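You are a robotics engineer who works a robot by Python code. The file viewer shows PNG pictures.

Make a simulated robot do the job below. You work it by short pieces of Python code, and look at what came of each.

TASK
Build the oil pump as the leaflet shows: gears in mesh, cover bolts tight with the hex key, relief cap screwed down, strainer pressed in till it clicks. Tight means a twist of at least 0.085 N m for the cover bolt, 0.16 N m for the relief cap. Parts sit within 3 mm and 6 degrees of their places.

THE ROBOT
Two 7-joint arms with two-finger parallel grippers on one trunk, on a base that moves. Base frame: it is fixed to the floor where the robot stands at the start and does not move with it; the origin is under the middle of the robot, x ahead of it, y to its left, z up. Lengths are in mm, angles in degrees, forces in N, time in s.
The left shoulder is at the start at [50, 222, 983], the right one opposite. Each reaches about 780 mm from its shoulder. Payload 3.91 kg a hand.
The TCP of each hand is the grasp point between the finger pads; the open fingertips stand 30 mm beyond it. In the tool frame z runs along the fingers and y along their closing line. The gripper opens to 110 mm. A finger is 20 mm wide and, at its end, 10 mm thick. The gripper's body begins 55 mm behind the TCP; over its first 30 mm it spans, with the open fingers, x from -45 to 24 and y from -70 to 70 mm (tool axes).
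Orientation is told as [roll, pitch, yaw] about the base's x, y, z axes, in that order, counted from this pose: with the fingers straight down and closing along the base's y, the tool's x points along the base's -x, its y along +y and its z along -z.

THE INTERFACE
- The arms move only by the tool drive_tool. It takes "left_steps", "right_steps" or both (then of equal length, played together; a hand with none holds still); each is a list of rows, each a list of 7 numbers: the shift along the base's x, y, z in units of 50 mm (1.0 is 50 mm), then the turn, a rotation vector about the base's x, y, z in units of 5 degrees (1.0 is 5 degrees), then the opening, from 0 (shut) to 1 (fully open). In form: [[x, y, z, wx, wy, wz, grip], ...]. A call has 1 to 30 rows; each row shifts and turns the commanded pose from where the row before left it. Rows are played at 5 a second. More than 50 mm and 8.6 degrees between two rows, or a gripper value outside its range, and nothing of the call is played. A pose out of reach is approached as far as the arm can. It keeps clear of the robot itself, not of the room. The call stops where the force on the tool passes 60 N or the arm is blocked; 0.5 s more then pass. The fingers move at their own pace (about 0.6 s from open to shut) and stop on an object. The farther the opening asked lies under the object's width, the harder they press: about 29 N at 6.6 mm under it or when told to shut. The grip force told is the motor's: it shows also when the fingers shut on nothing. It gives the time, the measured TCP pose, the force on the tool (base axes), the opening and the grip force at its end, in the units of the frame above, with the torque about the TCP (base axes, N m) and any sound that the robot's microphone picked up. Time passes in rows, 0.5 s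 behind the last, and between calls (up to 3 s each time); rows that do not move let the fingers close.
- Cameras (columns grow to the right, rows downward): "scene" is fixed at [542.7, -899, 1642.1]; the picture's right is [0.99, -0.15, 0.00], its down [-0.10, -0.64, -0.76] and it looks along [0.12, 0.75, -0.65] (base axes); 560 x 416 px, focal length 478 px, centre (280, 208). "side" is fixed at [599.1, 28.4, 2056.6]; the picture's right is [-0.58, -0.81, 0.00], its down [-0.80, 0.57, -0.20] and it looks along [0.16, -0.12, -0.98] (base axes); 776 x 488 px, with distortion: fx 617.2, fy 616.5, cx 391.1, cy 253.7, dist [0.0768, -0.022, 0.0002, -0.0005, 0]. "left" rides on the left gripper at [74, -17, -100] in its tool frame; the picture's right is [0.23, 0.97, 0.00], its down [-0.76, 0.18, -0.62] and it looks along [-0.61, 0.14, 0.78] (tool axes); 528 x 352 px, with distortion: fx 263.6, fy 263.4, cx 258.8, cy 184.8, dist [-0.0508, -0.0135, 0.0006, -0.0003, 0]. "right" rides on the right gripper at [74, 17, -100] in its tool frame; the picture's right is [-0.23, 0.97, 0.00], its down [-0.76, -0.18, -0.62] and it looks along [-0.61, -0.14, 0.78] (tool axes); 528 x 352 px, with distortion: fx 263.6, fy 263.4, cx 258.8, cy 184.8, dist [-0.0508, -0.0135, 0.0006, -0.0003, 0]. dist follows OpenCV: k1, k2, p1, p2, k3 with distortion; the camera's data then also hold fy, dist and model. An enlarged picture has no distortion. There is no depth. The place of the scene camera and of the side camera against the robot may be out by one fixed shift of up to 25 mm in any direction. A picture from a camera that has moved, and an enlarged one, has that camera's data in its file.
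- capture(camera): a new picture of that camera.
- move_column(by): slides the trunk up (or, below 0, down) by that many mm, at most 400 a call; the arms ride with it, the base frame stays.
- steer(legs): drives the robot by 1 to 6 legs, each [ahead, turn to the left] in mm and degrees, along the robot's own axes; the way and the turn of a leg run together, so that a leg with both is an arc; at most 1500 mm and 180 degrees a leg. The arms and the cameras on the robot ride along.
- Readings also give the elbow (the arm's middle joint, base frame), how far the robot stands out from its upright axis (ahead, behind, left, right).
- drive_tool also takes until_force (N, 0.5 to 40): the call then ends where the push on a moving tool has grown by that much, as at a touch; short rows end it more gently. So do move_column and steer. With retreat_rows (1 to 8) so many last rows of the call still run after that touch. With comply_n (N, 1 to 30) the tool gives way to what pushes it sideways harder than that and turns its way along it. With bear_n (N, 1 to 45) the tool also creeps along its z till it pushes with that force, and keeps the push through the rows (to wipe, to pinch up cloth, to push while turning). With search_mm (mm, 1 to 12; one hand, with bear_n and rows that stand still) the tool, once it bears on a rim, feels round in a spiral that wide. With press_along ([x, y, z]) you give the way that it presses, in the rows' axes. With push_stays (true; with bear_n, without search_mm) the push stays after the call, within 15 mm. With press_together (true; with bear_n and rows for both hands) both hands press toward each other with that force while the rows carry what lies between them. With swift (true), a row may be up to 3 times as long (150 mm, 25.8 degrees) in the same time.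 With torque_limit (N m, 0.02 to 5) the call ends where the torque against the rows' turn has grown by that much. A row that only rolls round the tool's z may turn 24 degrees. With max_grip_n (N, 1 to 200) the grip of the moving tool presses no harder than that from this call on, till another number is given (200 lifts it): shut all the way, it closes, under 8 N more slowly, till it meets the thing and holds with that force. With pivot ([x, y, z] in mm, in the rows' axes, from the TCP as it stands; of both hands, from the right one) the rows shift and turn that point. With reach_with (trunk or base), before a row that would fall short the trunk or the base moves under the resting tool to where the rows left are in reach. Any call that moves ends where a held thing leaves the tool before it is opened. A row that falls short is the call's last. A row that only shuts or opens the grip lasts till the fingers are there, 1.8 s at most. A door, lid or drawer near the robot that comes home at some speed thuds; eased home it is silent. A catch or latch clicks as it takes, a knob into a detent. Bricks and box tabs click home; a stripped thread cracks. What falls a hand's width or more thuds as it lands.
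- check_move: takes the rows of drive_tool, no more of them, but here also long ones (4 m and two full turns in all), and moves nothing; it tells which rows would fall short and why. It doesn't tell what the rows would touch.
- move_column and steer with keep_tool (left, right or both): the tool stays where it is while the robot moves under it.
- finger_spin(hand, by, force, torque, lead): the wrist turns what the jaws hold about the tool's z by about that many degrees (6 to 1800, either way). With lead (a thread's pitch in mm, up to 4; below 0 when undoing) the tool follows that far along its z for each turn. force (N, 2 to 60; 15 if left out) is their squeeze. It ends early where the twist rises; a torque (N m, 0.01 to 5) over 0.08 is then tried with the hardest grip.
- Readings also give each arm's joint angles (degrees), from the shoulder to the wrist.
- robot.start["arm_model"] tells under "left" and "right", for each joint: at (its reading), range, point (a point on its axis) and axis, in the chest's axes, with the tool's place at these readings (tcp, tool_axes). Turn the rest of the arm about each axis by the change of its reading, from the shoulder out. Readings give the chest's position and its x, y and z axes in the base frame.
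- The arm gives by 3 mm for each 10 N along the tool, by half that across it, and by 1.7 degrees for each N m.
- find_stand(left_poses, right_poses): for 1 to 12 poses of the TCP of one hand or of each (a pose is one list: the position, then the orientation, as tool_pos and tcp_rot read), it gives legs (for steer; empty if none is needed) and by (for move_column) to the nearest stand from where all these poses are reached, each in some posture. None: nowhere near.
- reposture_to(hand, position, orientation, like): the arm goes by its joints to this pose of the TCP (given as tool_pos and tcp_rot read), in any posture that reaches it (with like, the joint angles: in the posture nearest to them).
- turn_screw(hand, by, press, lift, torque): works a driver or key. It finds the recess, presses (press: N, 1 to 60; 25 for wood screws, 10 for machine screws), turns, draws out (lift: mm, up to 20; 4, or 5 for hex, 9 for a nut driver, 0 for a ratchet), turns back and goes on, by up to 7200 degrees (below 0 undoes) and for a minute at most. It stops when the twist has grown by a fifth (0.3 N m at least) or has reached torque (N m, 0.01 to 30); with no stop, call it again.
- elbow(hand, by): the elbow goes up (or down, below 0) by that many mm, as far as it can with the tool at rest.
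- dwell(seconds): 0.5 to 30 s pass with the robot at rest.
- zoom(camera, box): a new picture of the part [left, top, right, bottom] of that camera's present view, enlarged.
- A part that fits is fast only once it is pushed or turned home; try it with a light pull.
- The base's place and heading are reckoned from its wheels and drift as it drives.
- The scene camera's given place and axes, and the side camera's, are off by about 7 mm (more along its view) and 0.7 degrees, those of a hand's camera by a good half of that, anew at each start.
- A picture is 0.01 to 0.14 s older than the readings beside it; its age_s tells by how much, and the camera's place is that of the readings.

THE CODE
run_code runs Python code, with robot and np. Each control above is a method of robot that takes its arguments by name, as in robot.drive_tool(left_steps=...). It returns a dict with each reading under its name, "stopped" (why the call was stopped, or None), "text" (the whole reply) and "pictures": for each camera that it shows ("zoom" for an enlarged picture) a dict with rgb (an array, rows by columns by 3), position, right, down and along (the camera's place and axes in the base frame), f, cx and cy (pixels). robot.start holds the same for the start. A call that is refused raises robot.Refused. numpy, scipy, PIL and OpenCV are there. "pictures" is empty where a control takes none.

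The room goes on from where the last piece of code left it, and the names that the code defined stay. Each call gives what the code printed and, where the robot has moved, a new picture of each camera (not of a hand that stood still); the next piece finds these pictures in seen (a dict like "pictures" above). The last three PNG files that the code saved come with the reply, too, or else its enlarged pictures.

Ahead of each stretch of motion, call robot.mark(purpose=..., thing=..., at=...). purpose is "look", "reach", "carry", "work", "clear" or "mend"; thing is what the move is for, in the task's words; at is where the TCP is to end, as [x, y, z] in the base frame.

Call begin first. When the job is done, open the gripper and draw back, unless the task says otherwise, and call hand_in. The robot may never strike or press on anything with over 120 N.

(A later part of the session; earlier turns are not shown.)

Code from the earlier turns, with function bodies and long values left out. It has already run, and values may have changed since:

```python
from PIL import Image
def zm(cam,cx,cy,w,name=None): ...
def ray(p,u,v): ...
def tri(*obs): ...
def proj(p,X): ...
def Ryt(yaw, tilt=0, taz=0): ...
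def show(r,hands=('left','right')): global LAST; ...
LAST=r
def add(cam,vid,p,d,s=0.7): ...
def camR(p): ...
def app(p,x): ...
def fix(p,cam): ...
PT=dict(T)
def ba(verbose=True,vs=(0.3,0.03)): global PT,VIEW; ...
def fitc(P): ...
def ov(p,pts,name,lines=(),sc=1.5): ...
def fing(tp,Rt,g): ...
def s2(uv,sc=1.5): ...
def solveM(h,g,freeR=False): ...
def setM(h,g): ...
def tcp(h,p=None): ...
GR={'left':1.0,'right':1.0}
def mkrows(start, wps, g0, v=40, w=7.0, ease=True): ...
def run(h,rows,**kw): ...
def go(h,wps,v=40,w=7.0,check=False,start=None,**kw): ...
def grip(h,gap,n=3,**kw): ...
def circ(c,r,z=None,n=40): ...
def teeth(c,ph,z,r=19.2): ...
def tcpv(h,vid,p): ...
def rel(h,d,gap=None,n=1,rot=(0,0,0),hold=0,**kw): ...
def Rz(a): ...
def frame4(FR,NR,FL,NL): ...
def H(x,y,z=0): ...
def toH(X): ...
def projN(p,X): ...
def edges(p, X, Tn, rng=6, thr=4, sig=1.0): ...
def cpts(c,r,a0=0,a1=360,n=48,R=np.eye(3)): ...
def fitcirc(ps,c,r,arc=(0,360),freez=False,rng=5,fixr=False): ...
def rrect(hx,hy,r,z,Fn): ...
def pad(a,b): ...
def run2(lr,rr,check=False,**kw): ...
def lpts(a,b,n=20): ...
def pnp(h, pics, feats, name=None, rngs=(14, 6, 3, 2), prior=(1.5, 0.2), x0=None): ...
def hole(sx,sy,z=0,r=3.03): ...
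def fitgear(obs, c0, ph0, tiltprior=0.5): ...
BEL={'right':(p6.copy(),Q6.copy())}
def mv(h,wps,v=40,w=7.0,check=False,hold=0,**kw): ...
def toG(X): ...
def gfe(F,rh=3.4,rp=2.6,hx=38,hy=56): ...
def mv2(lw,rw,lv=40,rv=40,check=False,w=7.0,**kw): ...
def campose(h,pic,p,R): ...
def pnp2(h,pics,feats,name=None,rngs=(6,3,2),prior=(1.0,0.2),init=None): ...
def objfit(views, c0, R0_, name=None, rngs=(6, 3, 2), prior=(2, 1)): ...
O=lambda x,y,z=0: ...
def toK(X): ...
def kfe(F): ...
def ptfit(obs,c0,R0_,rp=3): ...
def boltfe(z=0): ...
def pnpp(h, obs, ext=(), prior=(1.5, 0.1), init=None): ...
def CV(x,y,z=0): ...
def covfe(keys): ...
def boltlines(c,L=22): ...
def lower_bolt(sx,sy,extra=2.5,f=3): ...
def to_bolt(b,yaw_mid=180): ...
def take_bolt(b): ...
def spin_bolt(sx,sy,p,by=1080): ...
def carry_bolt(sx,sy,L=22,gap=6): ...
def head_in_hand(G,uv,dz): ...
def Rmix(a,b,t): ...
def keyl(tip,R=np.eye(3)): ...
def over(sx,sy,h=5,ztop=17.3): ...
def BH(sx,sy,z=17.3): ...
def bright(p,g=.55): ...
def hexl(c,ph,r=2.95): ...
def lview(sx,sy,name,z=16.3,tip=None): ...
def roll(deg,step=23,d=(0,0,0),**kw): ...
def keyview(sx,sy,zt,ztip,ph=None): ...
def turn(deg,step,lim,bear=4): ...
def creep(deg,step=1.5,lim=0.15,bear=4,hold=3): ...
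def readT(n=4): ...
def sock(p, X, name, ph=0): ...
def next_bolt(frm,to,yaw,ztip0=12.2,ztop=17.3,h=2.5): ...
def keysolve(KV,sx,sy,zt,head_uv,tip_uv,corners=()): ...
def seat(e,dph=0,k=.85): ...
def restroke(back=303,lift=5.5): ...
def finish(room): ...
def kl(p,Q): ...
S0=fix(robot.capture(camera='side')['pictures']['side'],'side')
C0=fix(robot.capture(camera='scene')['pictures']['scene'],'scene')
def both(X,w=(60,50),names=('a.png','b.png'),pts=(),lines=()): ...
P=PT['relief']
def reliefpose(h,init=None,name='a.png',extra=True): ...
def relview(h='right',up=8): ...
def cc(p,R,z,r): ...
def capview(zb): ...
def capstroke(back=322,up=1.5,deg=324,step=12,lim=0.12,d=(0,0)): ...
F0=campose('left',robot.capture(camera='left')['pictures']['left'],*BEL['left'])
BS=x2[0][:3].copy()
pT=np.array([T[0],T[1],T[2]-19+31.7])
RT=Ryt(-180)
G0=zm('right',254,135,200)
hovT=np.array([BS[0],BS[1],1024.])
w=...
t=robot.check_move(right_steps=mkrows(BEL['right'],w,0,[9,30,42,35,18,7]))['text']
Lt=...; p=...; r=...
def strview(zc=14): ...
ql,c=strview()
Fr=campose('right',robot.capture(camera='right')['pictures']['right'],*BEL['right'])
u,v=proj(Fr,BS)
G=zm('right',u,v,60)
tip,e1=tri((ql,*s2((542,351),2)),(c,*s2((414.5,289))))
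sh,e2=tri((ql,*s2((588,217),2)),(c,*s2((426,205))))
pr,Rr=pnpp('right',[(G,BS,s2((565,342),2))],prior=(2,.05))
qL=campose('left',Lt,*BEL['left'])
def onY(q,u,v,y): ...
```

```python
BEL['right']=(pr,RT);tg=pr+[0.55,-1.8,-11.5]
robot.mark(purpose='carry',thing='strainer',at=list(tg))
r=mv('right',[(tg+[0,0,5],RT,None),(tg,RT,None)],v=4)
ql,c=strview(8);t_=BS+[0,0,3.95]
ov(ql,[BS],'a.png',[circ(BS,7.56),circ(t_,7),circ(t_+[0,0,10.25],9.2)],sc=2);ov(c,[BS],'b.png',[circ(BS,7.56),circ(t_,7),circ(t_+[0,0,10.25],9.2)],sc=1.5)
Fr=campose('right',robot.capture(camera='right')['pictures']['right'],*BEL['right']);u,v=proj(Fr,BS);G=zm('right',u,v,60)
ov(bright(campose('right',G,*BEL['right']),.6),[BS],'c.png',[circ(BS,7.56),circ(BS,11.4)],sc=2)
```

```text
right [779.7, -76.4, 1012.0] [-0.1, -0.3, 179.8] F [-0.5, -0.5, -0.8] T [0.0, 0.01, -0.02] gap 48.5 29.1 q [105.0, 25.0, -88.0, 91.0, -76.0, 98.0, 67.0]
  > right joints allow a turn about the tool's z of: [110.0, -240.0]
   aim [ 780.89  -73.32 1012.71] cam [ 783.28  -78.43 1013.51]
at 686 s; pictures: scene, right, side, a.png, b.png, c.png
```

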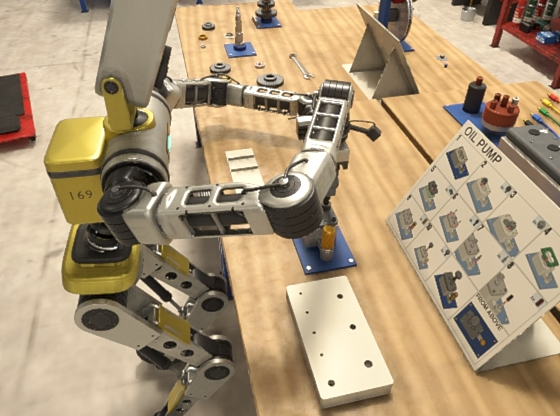

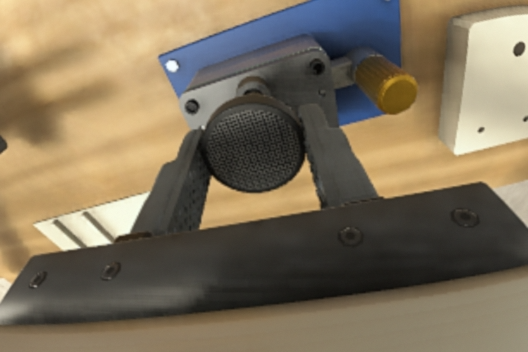

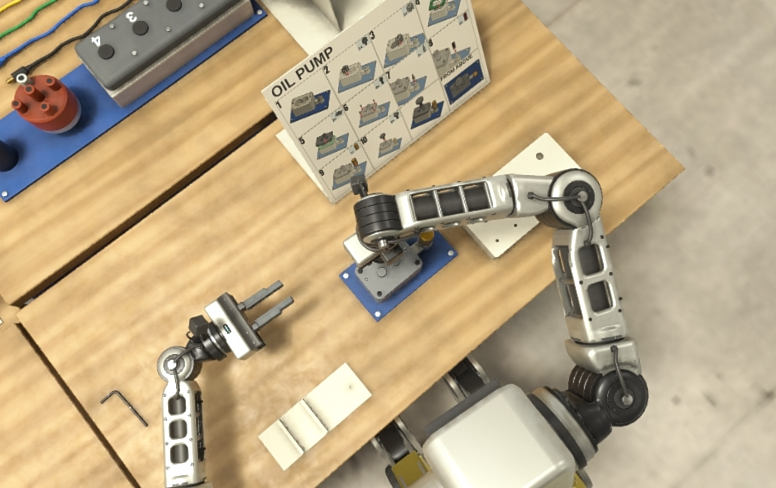

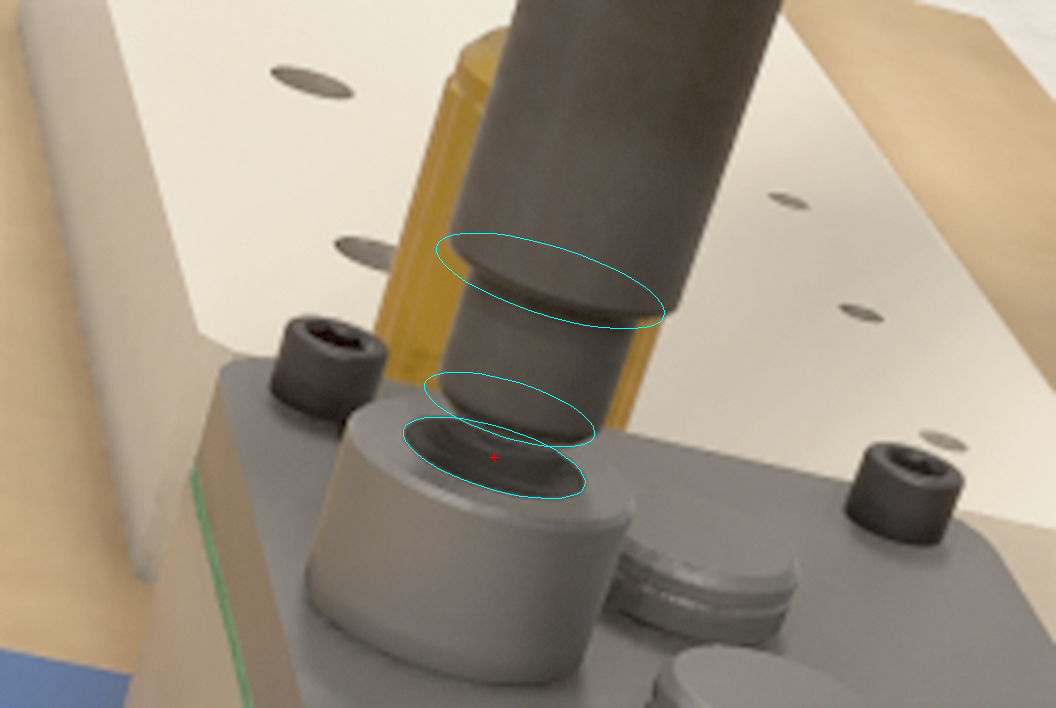

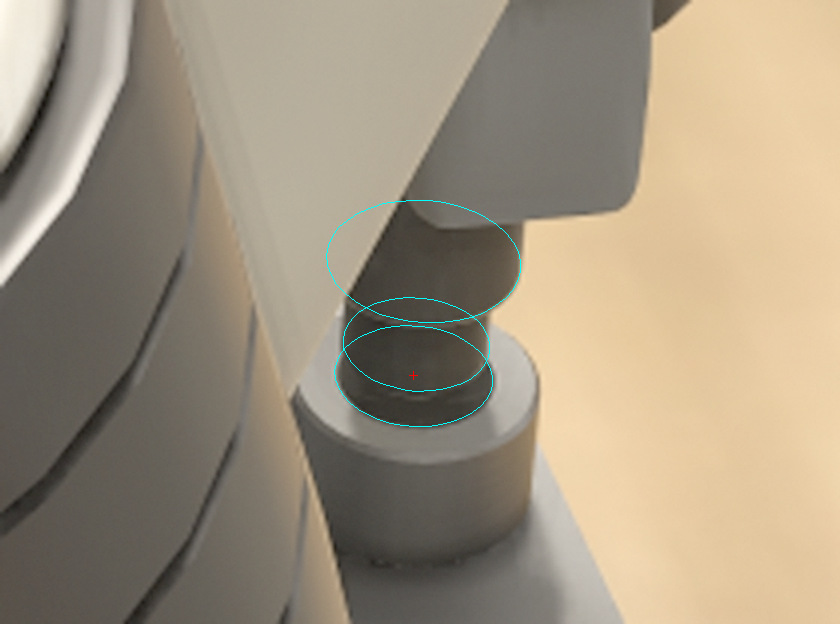

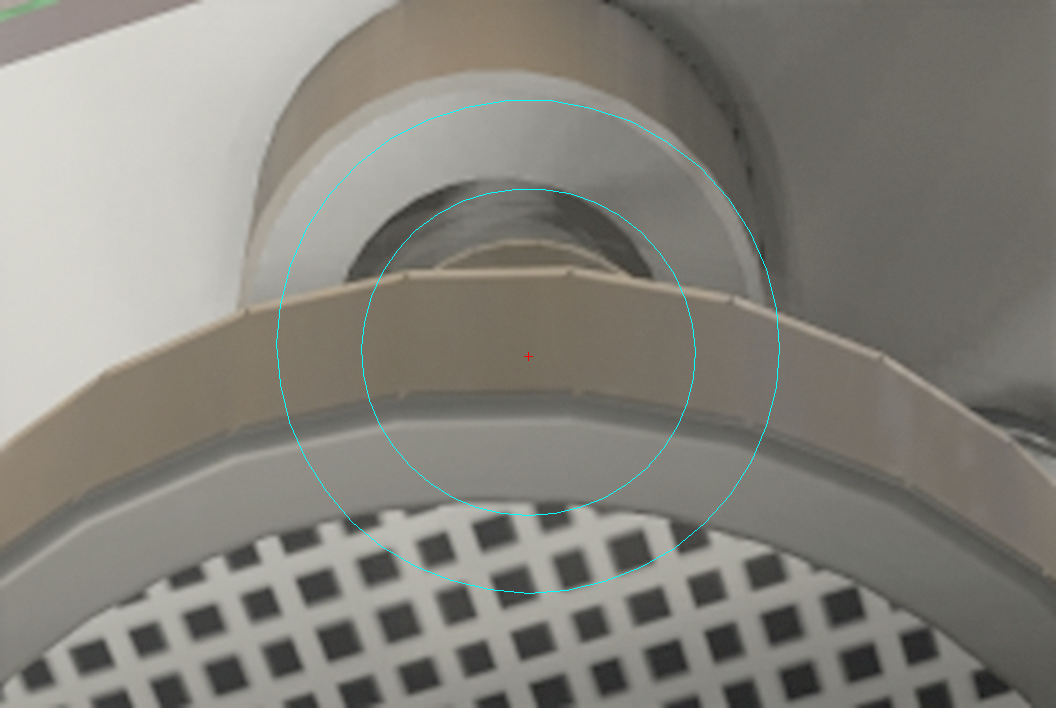

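```python
sh,e2=tri((ql,*s2((566,272),2)),(c,*s2((427,263))));print('shoulder',sh-BS,e2)
pr,Rr=pnpp('right',[(G,BS,s2((501,345),2))],prior=(2,.05));print(pr-BS)
e=(sh-BS+(pr-BS-[0.37,0,64.85]))/2;print(e)
robot.mark(purpose='work',thing='strainer',at=list(pr-e))
rows=[[-e[0]*.8/50,-e[1]*.8/50,-.4/50,0,0,0,0]]+[[0,0,-1.3/50,0,0,0,0]]*14
z0=LAST['right_tool_pos'][2];r=run('right',rows,until_force=5);dz=z0-r['right_tool_pos'][2];print('went',dz)
BEL['right']=(pr-e*[1,1,0]-[0,0,dz],RT)
ql,c=strview(8)
ov(ql,[BS],'a.png',[circ(BS+[0,0,z],9.2)[0:21] for z in (0,2,4,6,8)],sc=2);ov(c,[BS],'b.png',[circ(BS+[0,0,z],9.2)[20:40] for z in (0,2,4,6,8)],sc=1.5)
```

```text
shoulder [-0.56 -1.04 14.86] [0.58, 0.58]
pnpp [-0.74 -1.1   0.16 -0.    0.    0.  ] res [0. 0.]
[-0.37 -1.09 79.2 ]
[-0.65 -1.06 14.61]
STOPPED stopped in row 15 (right hand): the force on the tool changed by as much as was asked; the commanded pose now lies on the row's line, as far along as the tool got
right [780.6, -75.7, 997.7] [-0.1, -0.3, 179.8] F [-0.1, 0.8, 0.1] T [0.0, -0.01, -0.01] gap 48.5 28.8 q [104.0, 26.0, -89.0, 92.0, -77.0, 97.0, 67.0]
  > right joints allow a turn about the tool's z of: [110.0, -240.0]
  > heard: snap
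  > stopped in row 15 (right hand): the force on the tool changed by as much as was asked; the commanded pose now lies on the row's line, as far along as the tool got
went 14.299999999999955
at 689 s; pictures: scene, right, side, a.png, b.png
```

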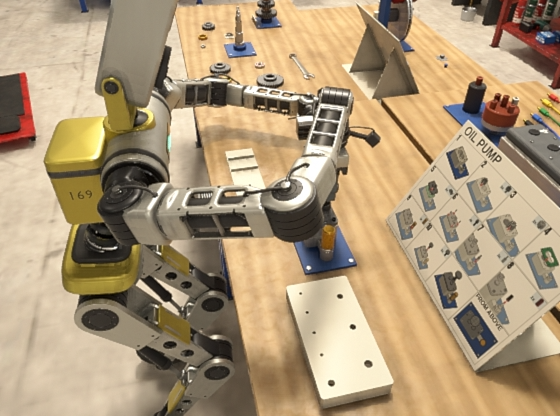

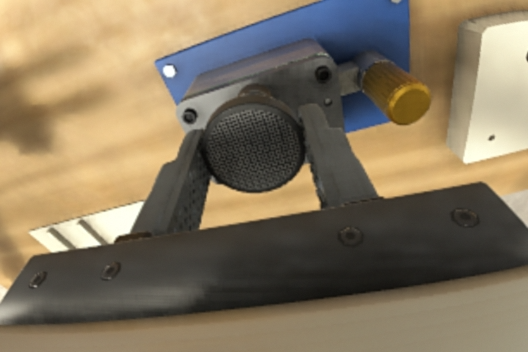

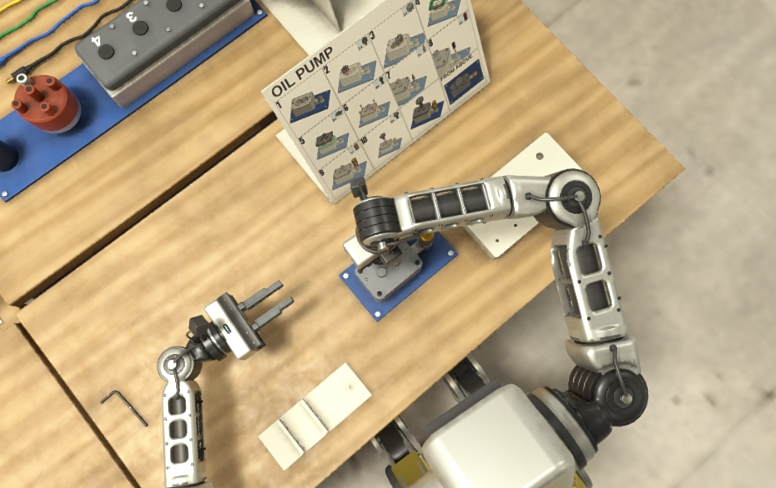

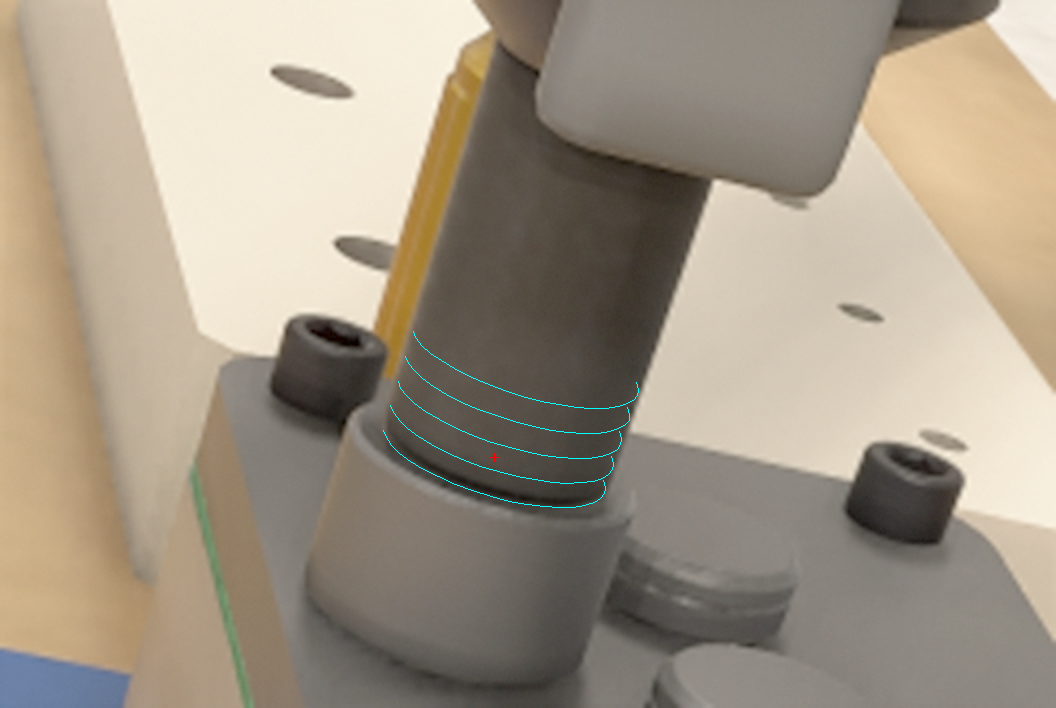

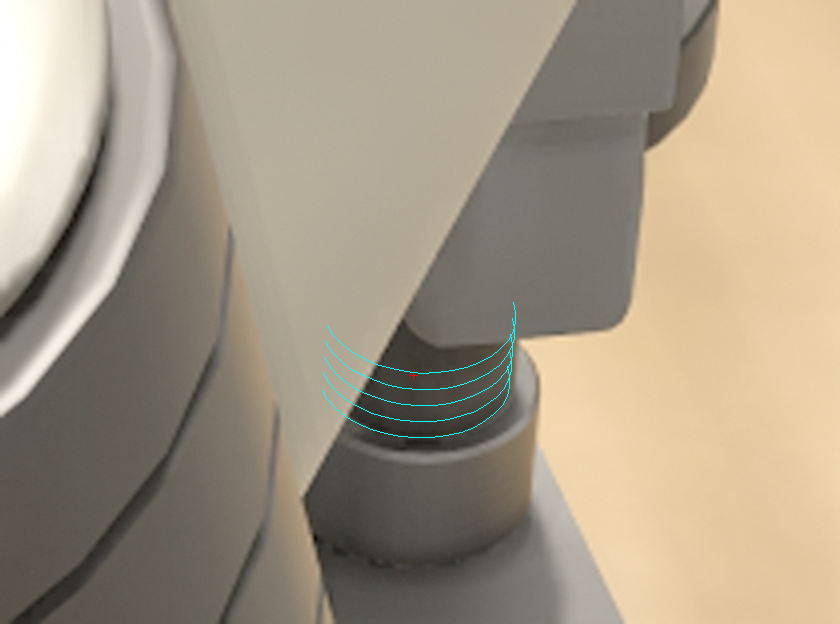

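```python
z0=LAST['right_tool_pos'][2]
r=run('right',[[0,0,-1.0/50,0,0,0,0]]*6,until_force=12);print('pressed by',z0-r['right_tool_pos'][2])
z1=r['right_tool_pos'][2]
r=run('right',[[0,0,0.5/50,0,0,0,0]]*7,until_force=4);print('pulled by',r['right_tool_pos'][2]-z1)
ql,c=strview(8)
ov(ql,[BS],'a.png',[circ(BS+[0,0,z],9.2)[0:21] for z in (0,2,4)],sc=2)
```

```text
right [780.5, -75.7, 997.7] [-0.1, -0.2, 179.8] F [1.5, -0.7, 10.5] T [-0.07, 0.15, 0.01] gap 48.5 29.0 q [104.0, 26.0, -89.0, 92.0, -77.0, 97.0, 67.0]
  > right joints allow a turn about the tool's z of: [110.0, -240.0]
pressed by 0.0
right [780.6, -75.7, 997.7] [-0.1, -0.4, 179.9] F [0.3, 0.1, 3.8] T [-0.01, 0.02, -0.01] gap 48.5 29.0 q [104.0, 26.0, -89.0, 92.0, -77.0, 97.0, 67.0]
  > right joints allow a turn about the tool's z of: [110.0, -240.0]
pulled by 0.0
at 692 s; pictures: scene, left, side, a.png
```

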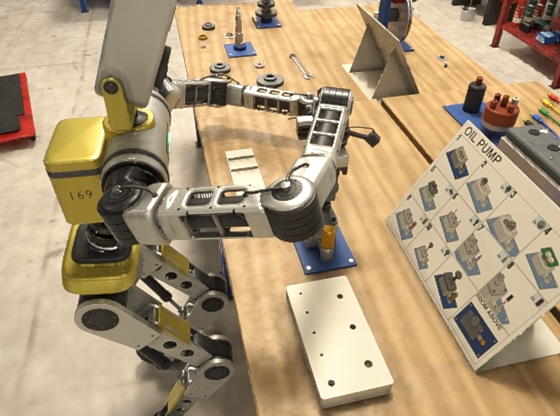

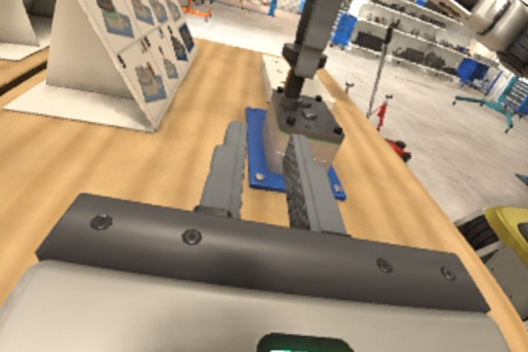

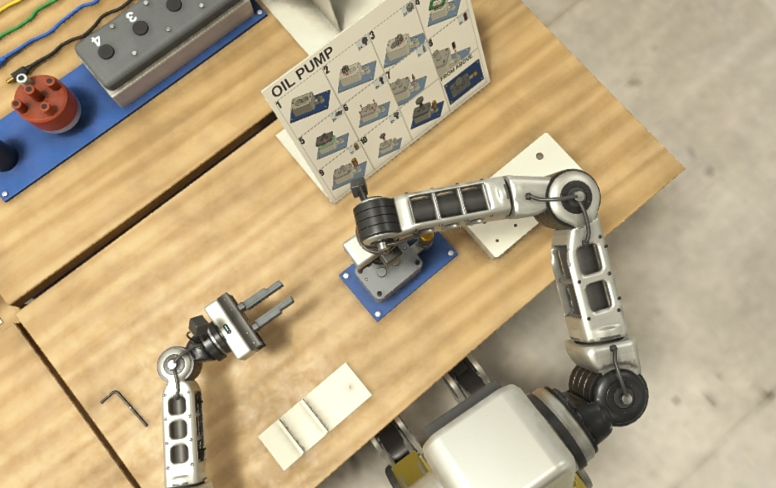

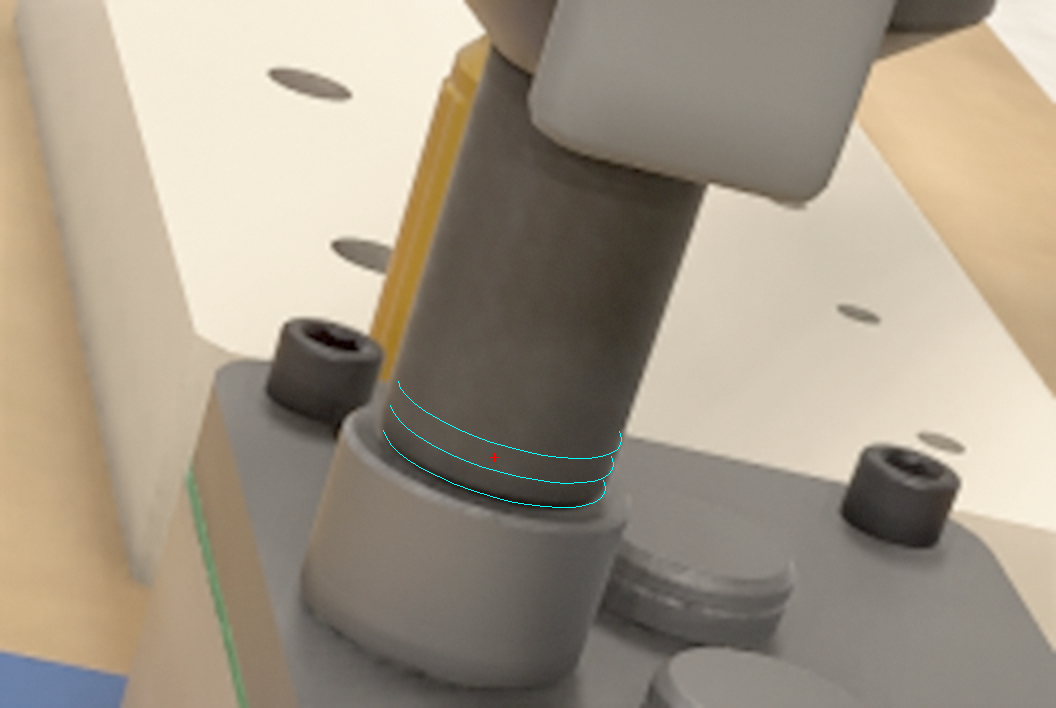

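```python
z1=LAST['right_tool_pos'][2]
r=run('right',[[0,0,1.1/50,0,0,0,0]]*4+[[0,0,0,0,0,0,0]]*2);print('rose by',r['right_tool_pos'][2]-z1)
ql,c=strview(8)
ov(ql,[BS],'a.png',[circ(BS+[0,0,z],9.2)[0:21] for z in (0,2,4)],sc=2)
```

```text
right [780.6, -75.7, 997.7] [-0.1, -0.4, 179.9] F [-1.8, 0.2, -7.9] T [0.0, -0.03, 0.01] gap 48.5 28.8 q [104.0, 26.0, -89.0, 92.0, -77.0, 97.0, 67.0]
  > right joints allow a turn about the tool's z of: [110.0, -240.0]
rose by 0.0
at 694 s; pictures: scene, left, side, a.png
```

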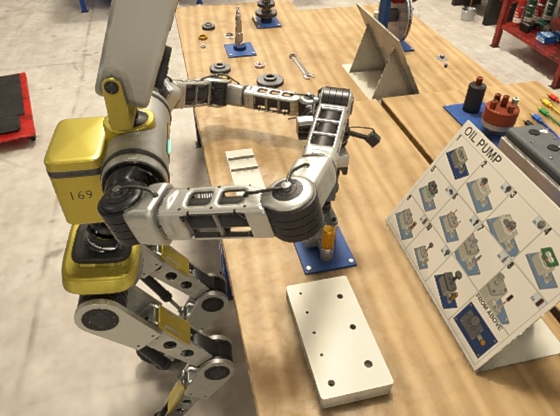

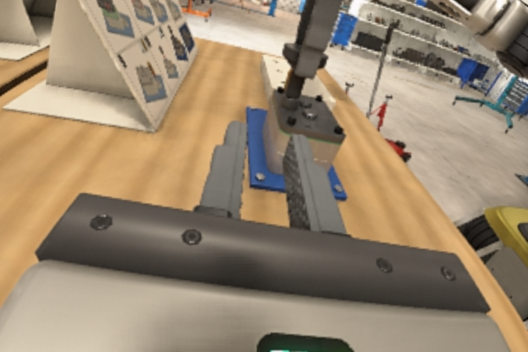

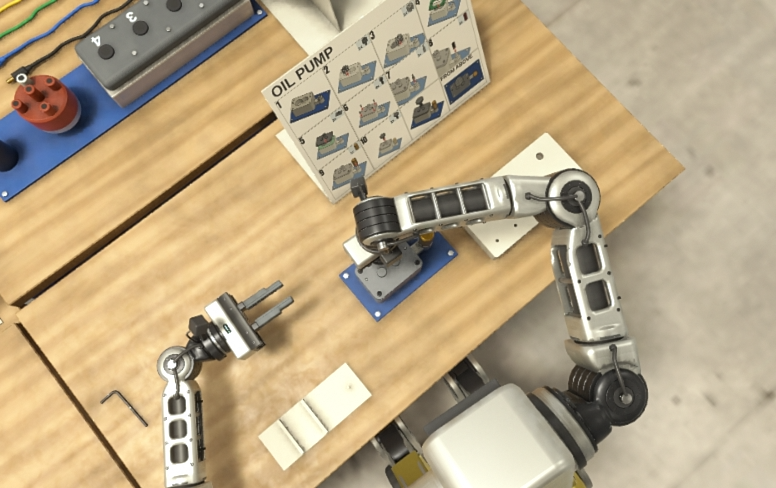

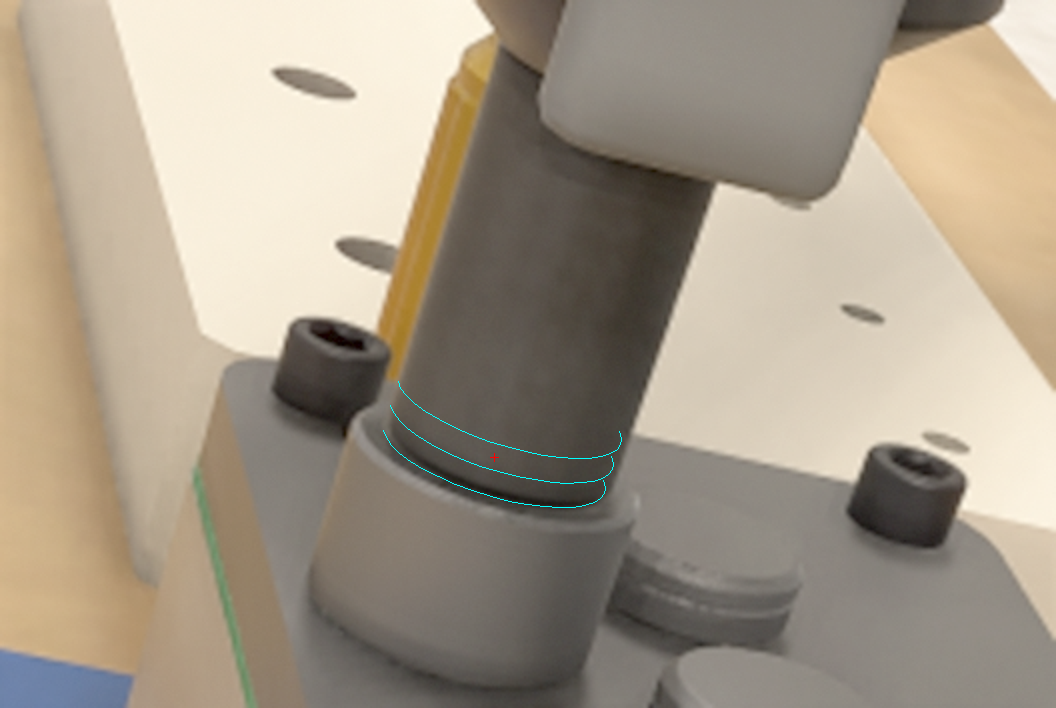

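```python
p=BEL['right'][0];end=np.array([735,-320,1060.])
rr=[[0,0,-2.5/50,0,0,0,0],[0,0,0,0,0,0,76/110]]+mkrows((p,RT),[(p+[0,0,32],RT,80),(p+[-6,-40,60],RT,90),(end,RT,100)],76/110,[14,30,42],8)
lr=[[0,0,0,0,0,0,GR['left']]]*2+mkrows(BEL['left'],[(BEL['left'][0]+[0,60,15],None,90)],GR['left'],15,8)
a_,b_=pad(lr,rr);t=robot.check_move(left_steps=a_,right_steps=b_)['text'];print(len(rr),t)
if t.startswith('every row'):
    robot.mark(purpose='clear',thing='strainer',at=list(end))
    r=run2(lr,rr);BEL['right']=(end,RT);BEL['left']=(BEL['left'][0]+[0,60,15],BEL['left'][1])
    u,v=proj(S0,H(0,-25,10));a=fix(zm('side',u,v,150),'side');ov(a,[],'a.png',[circ(BS+[0,0,52.6],25),circ(P+[0,0,41.9],11.4)])
    u,v=proj(campose('left',robot.capture(camera='left')['pictures']['left'],*BEL['left']),H(0,-20,15));ov(zm('left',u,v,150),[],'b.png',sc=2)
    u,v=proj(S0,np.array([825,475,851.]));k=fix(zm('side',u,v,110),'side');ov(k,[PT['k_long'],PT['k_short']],'c.png')
```

```text
13 every row is in reach
left [821.1, 190.7, 978.3] [18.4, 89.3, 108.8] F [0.5, 0.2, -1.2] T [0.02, 0.02, 0.02] gap 89.9 0.1 q [55.0, 55.0, -56.0, 80.0, -20.0, 70.0, -90.0]
right [736.4, -322.6, 1056.7] [-0.2, -0.2, -179.9] F [0.3, -0.5, -0.7] T [0.01, 0.01, -0.02] gap 100.4 0.1 q [114.0, 64.0, -89.0, 102.0, -74.0, 110.0, 40.0]
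  > left joints allow a turn about the tool's z of: [100.0, -300.0]
  > right joints allow a turn about the tool's z of: [130.0, -210.0]
at 697 s; pictures: scene, right, left, side, a.png, b.png, c.png
```

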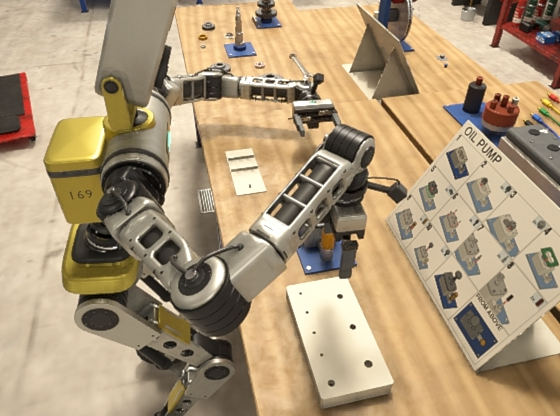

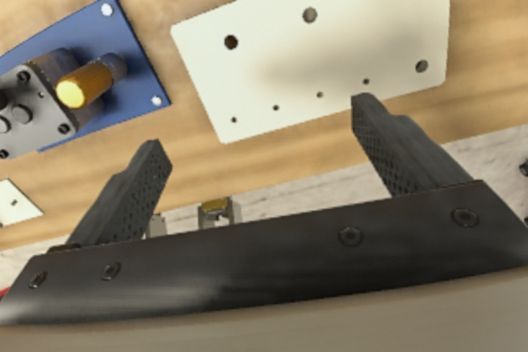

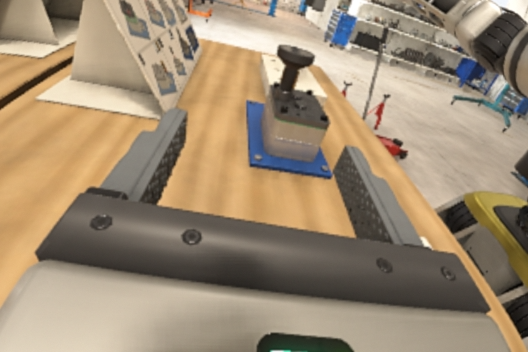

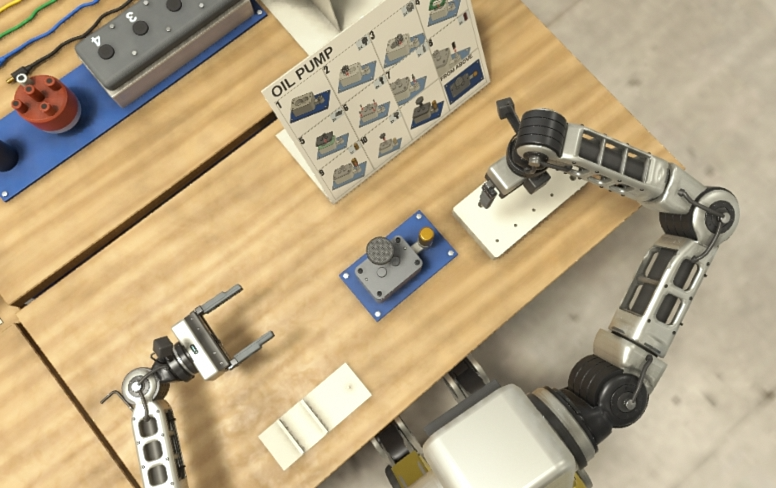

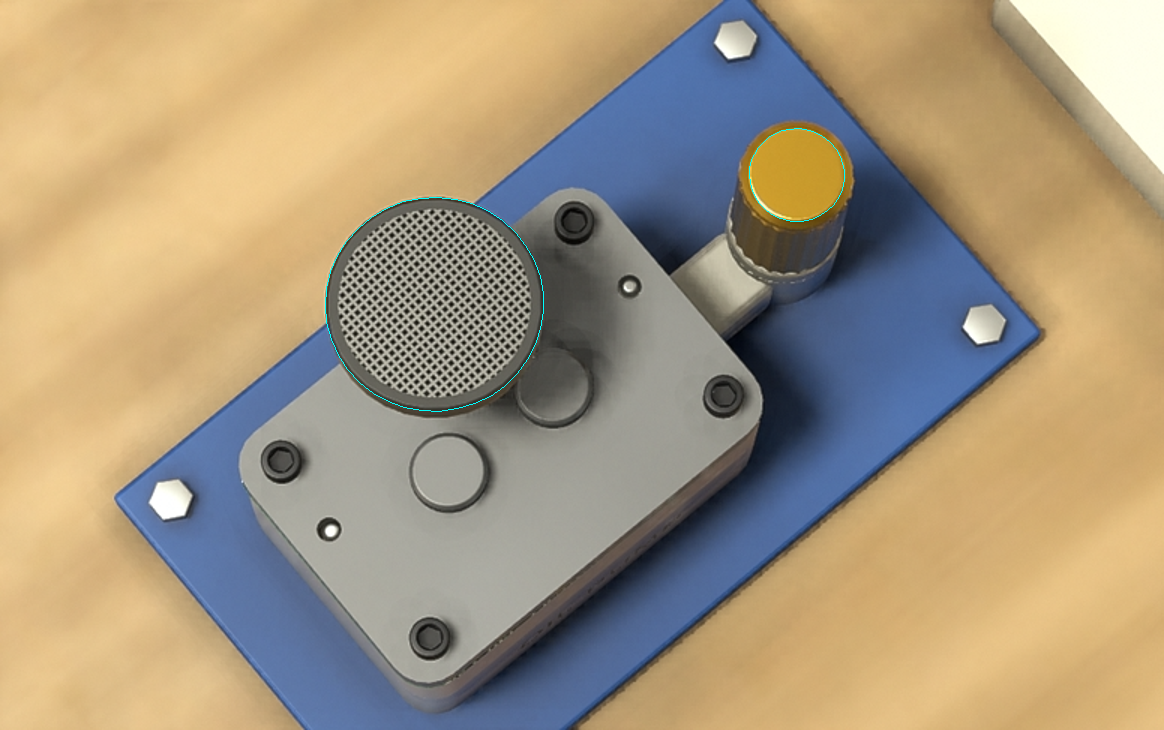

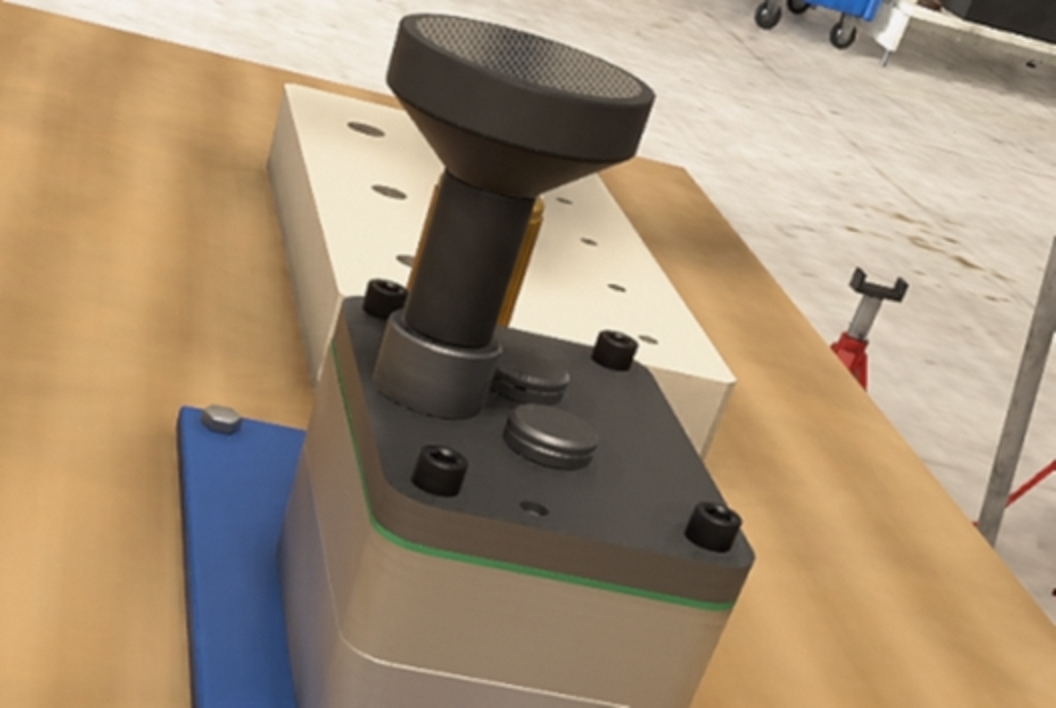

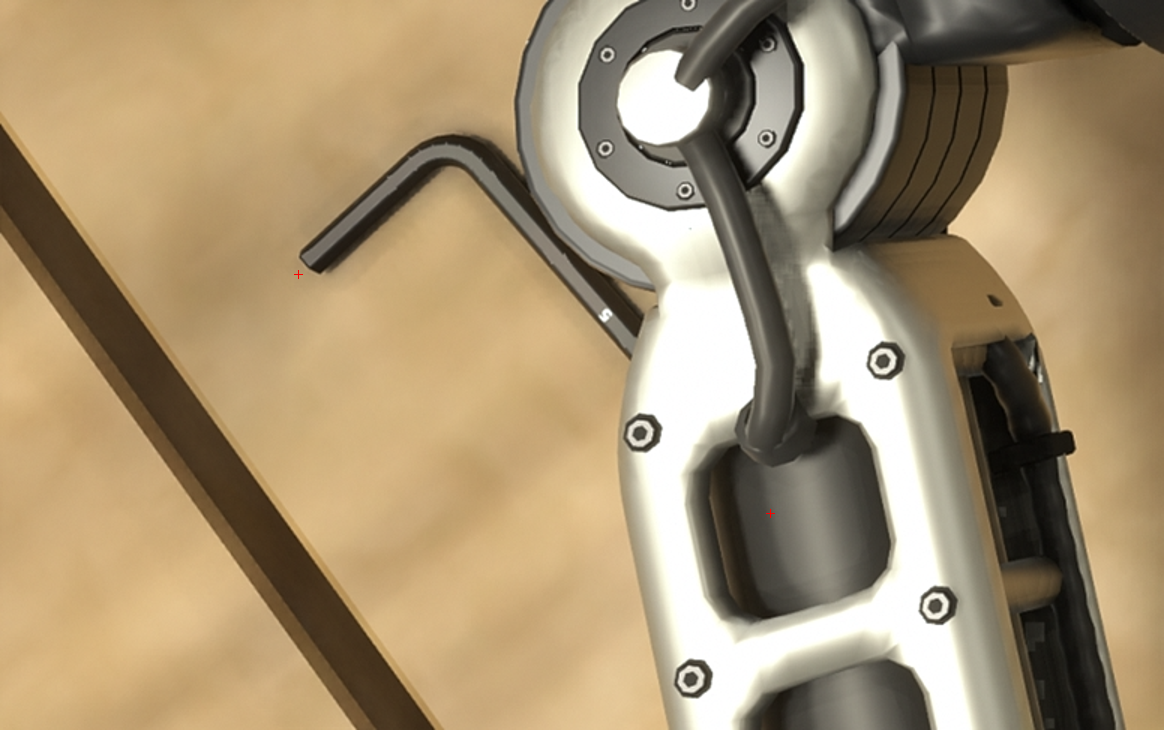

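Request:
hand_in()

```text
Handed in.
```

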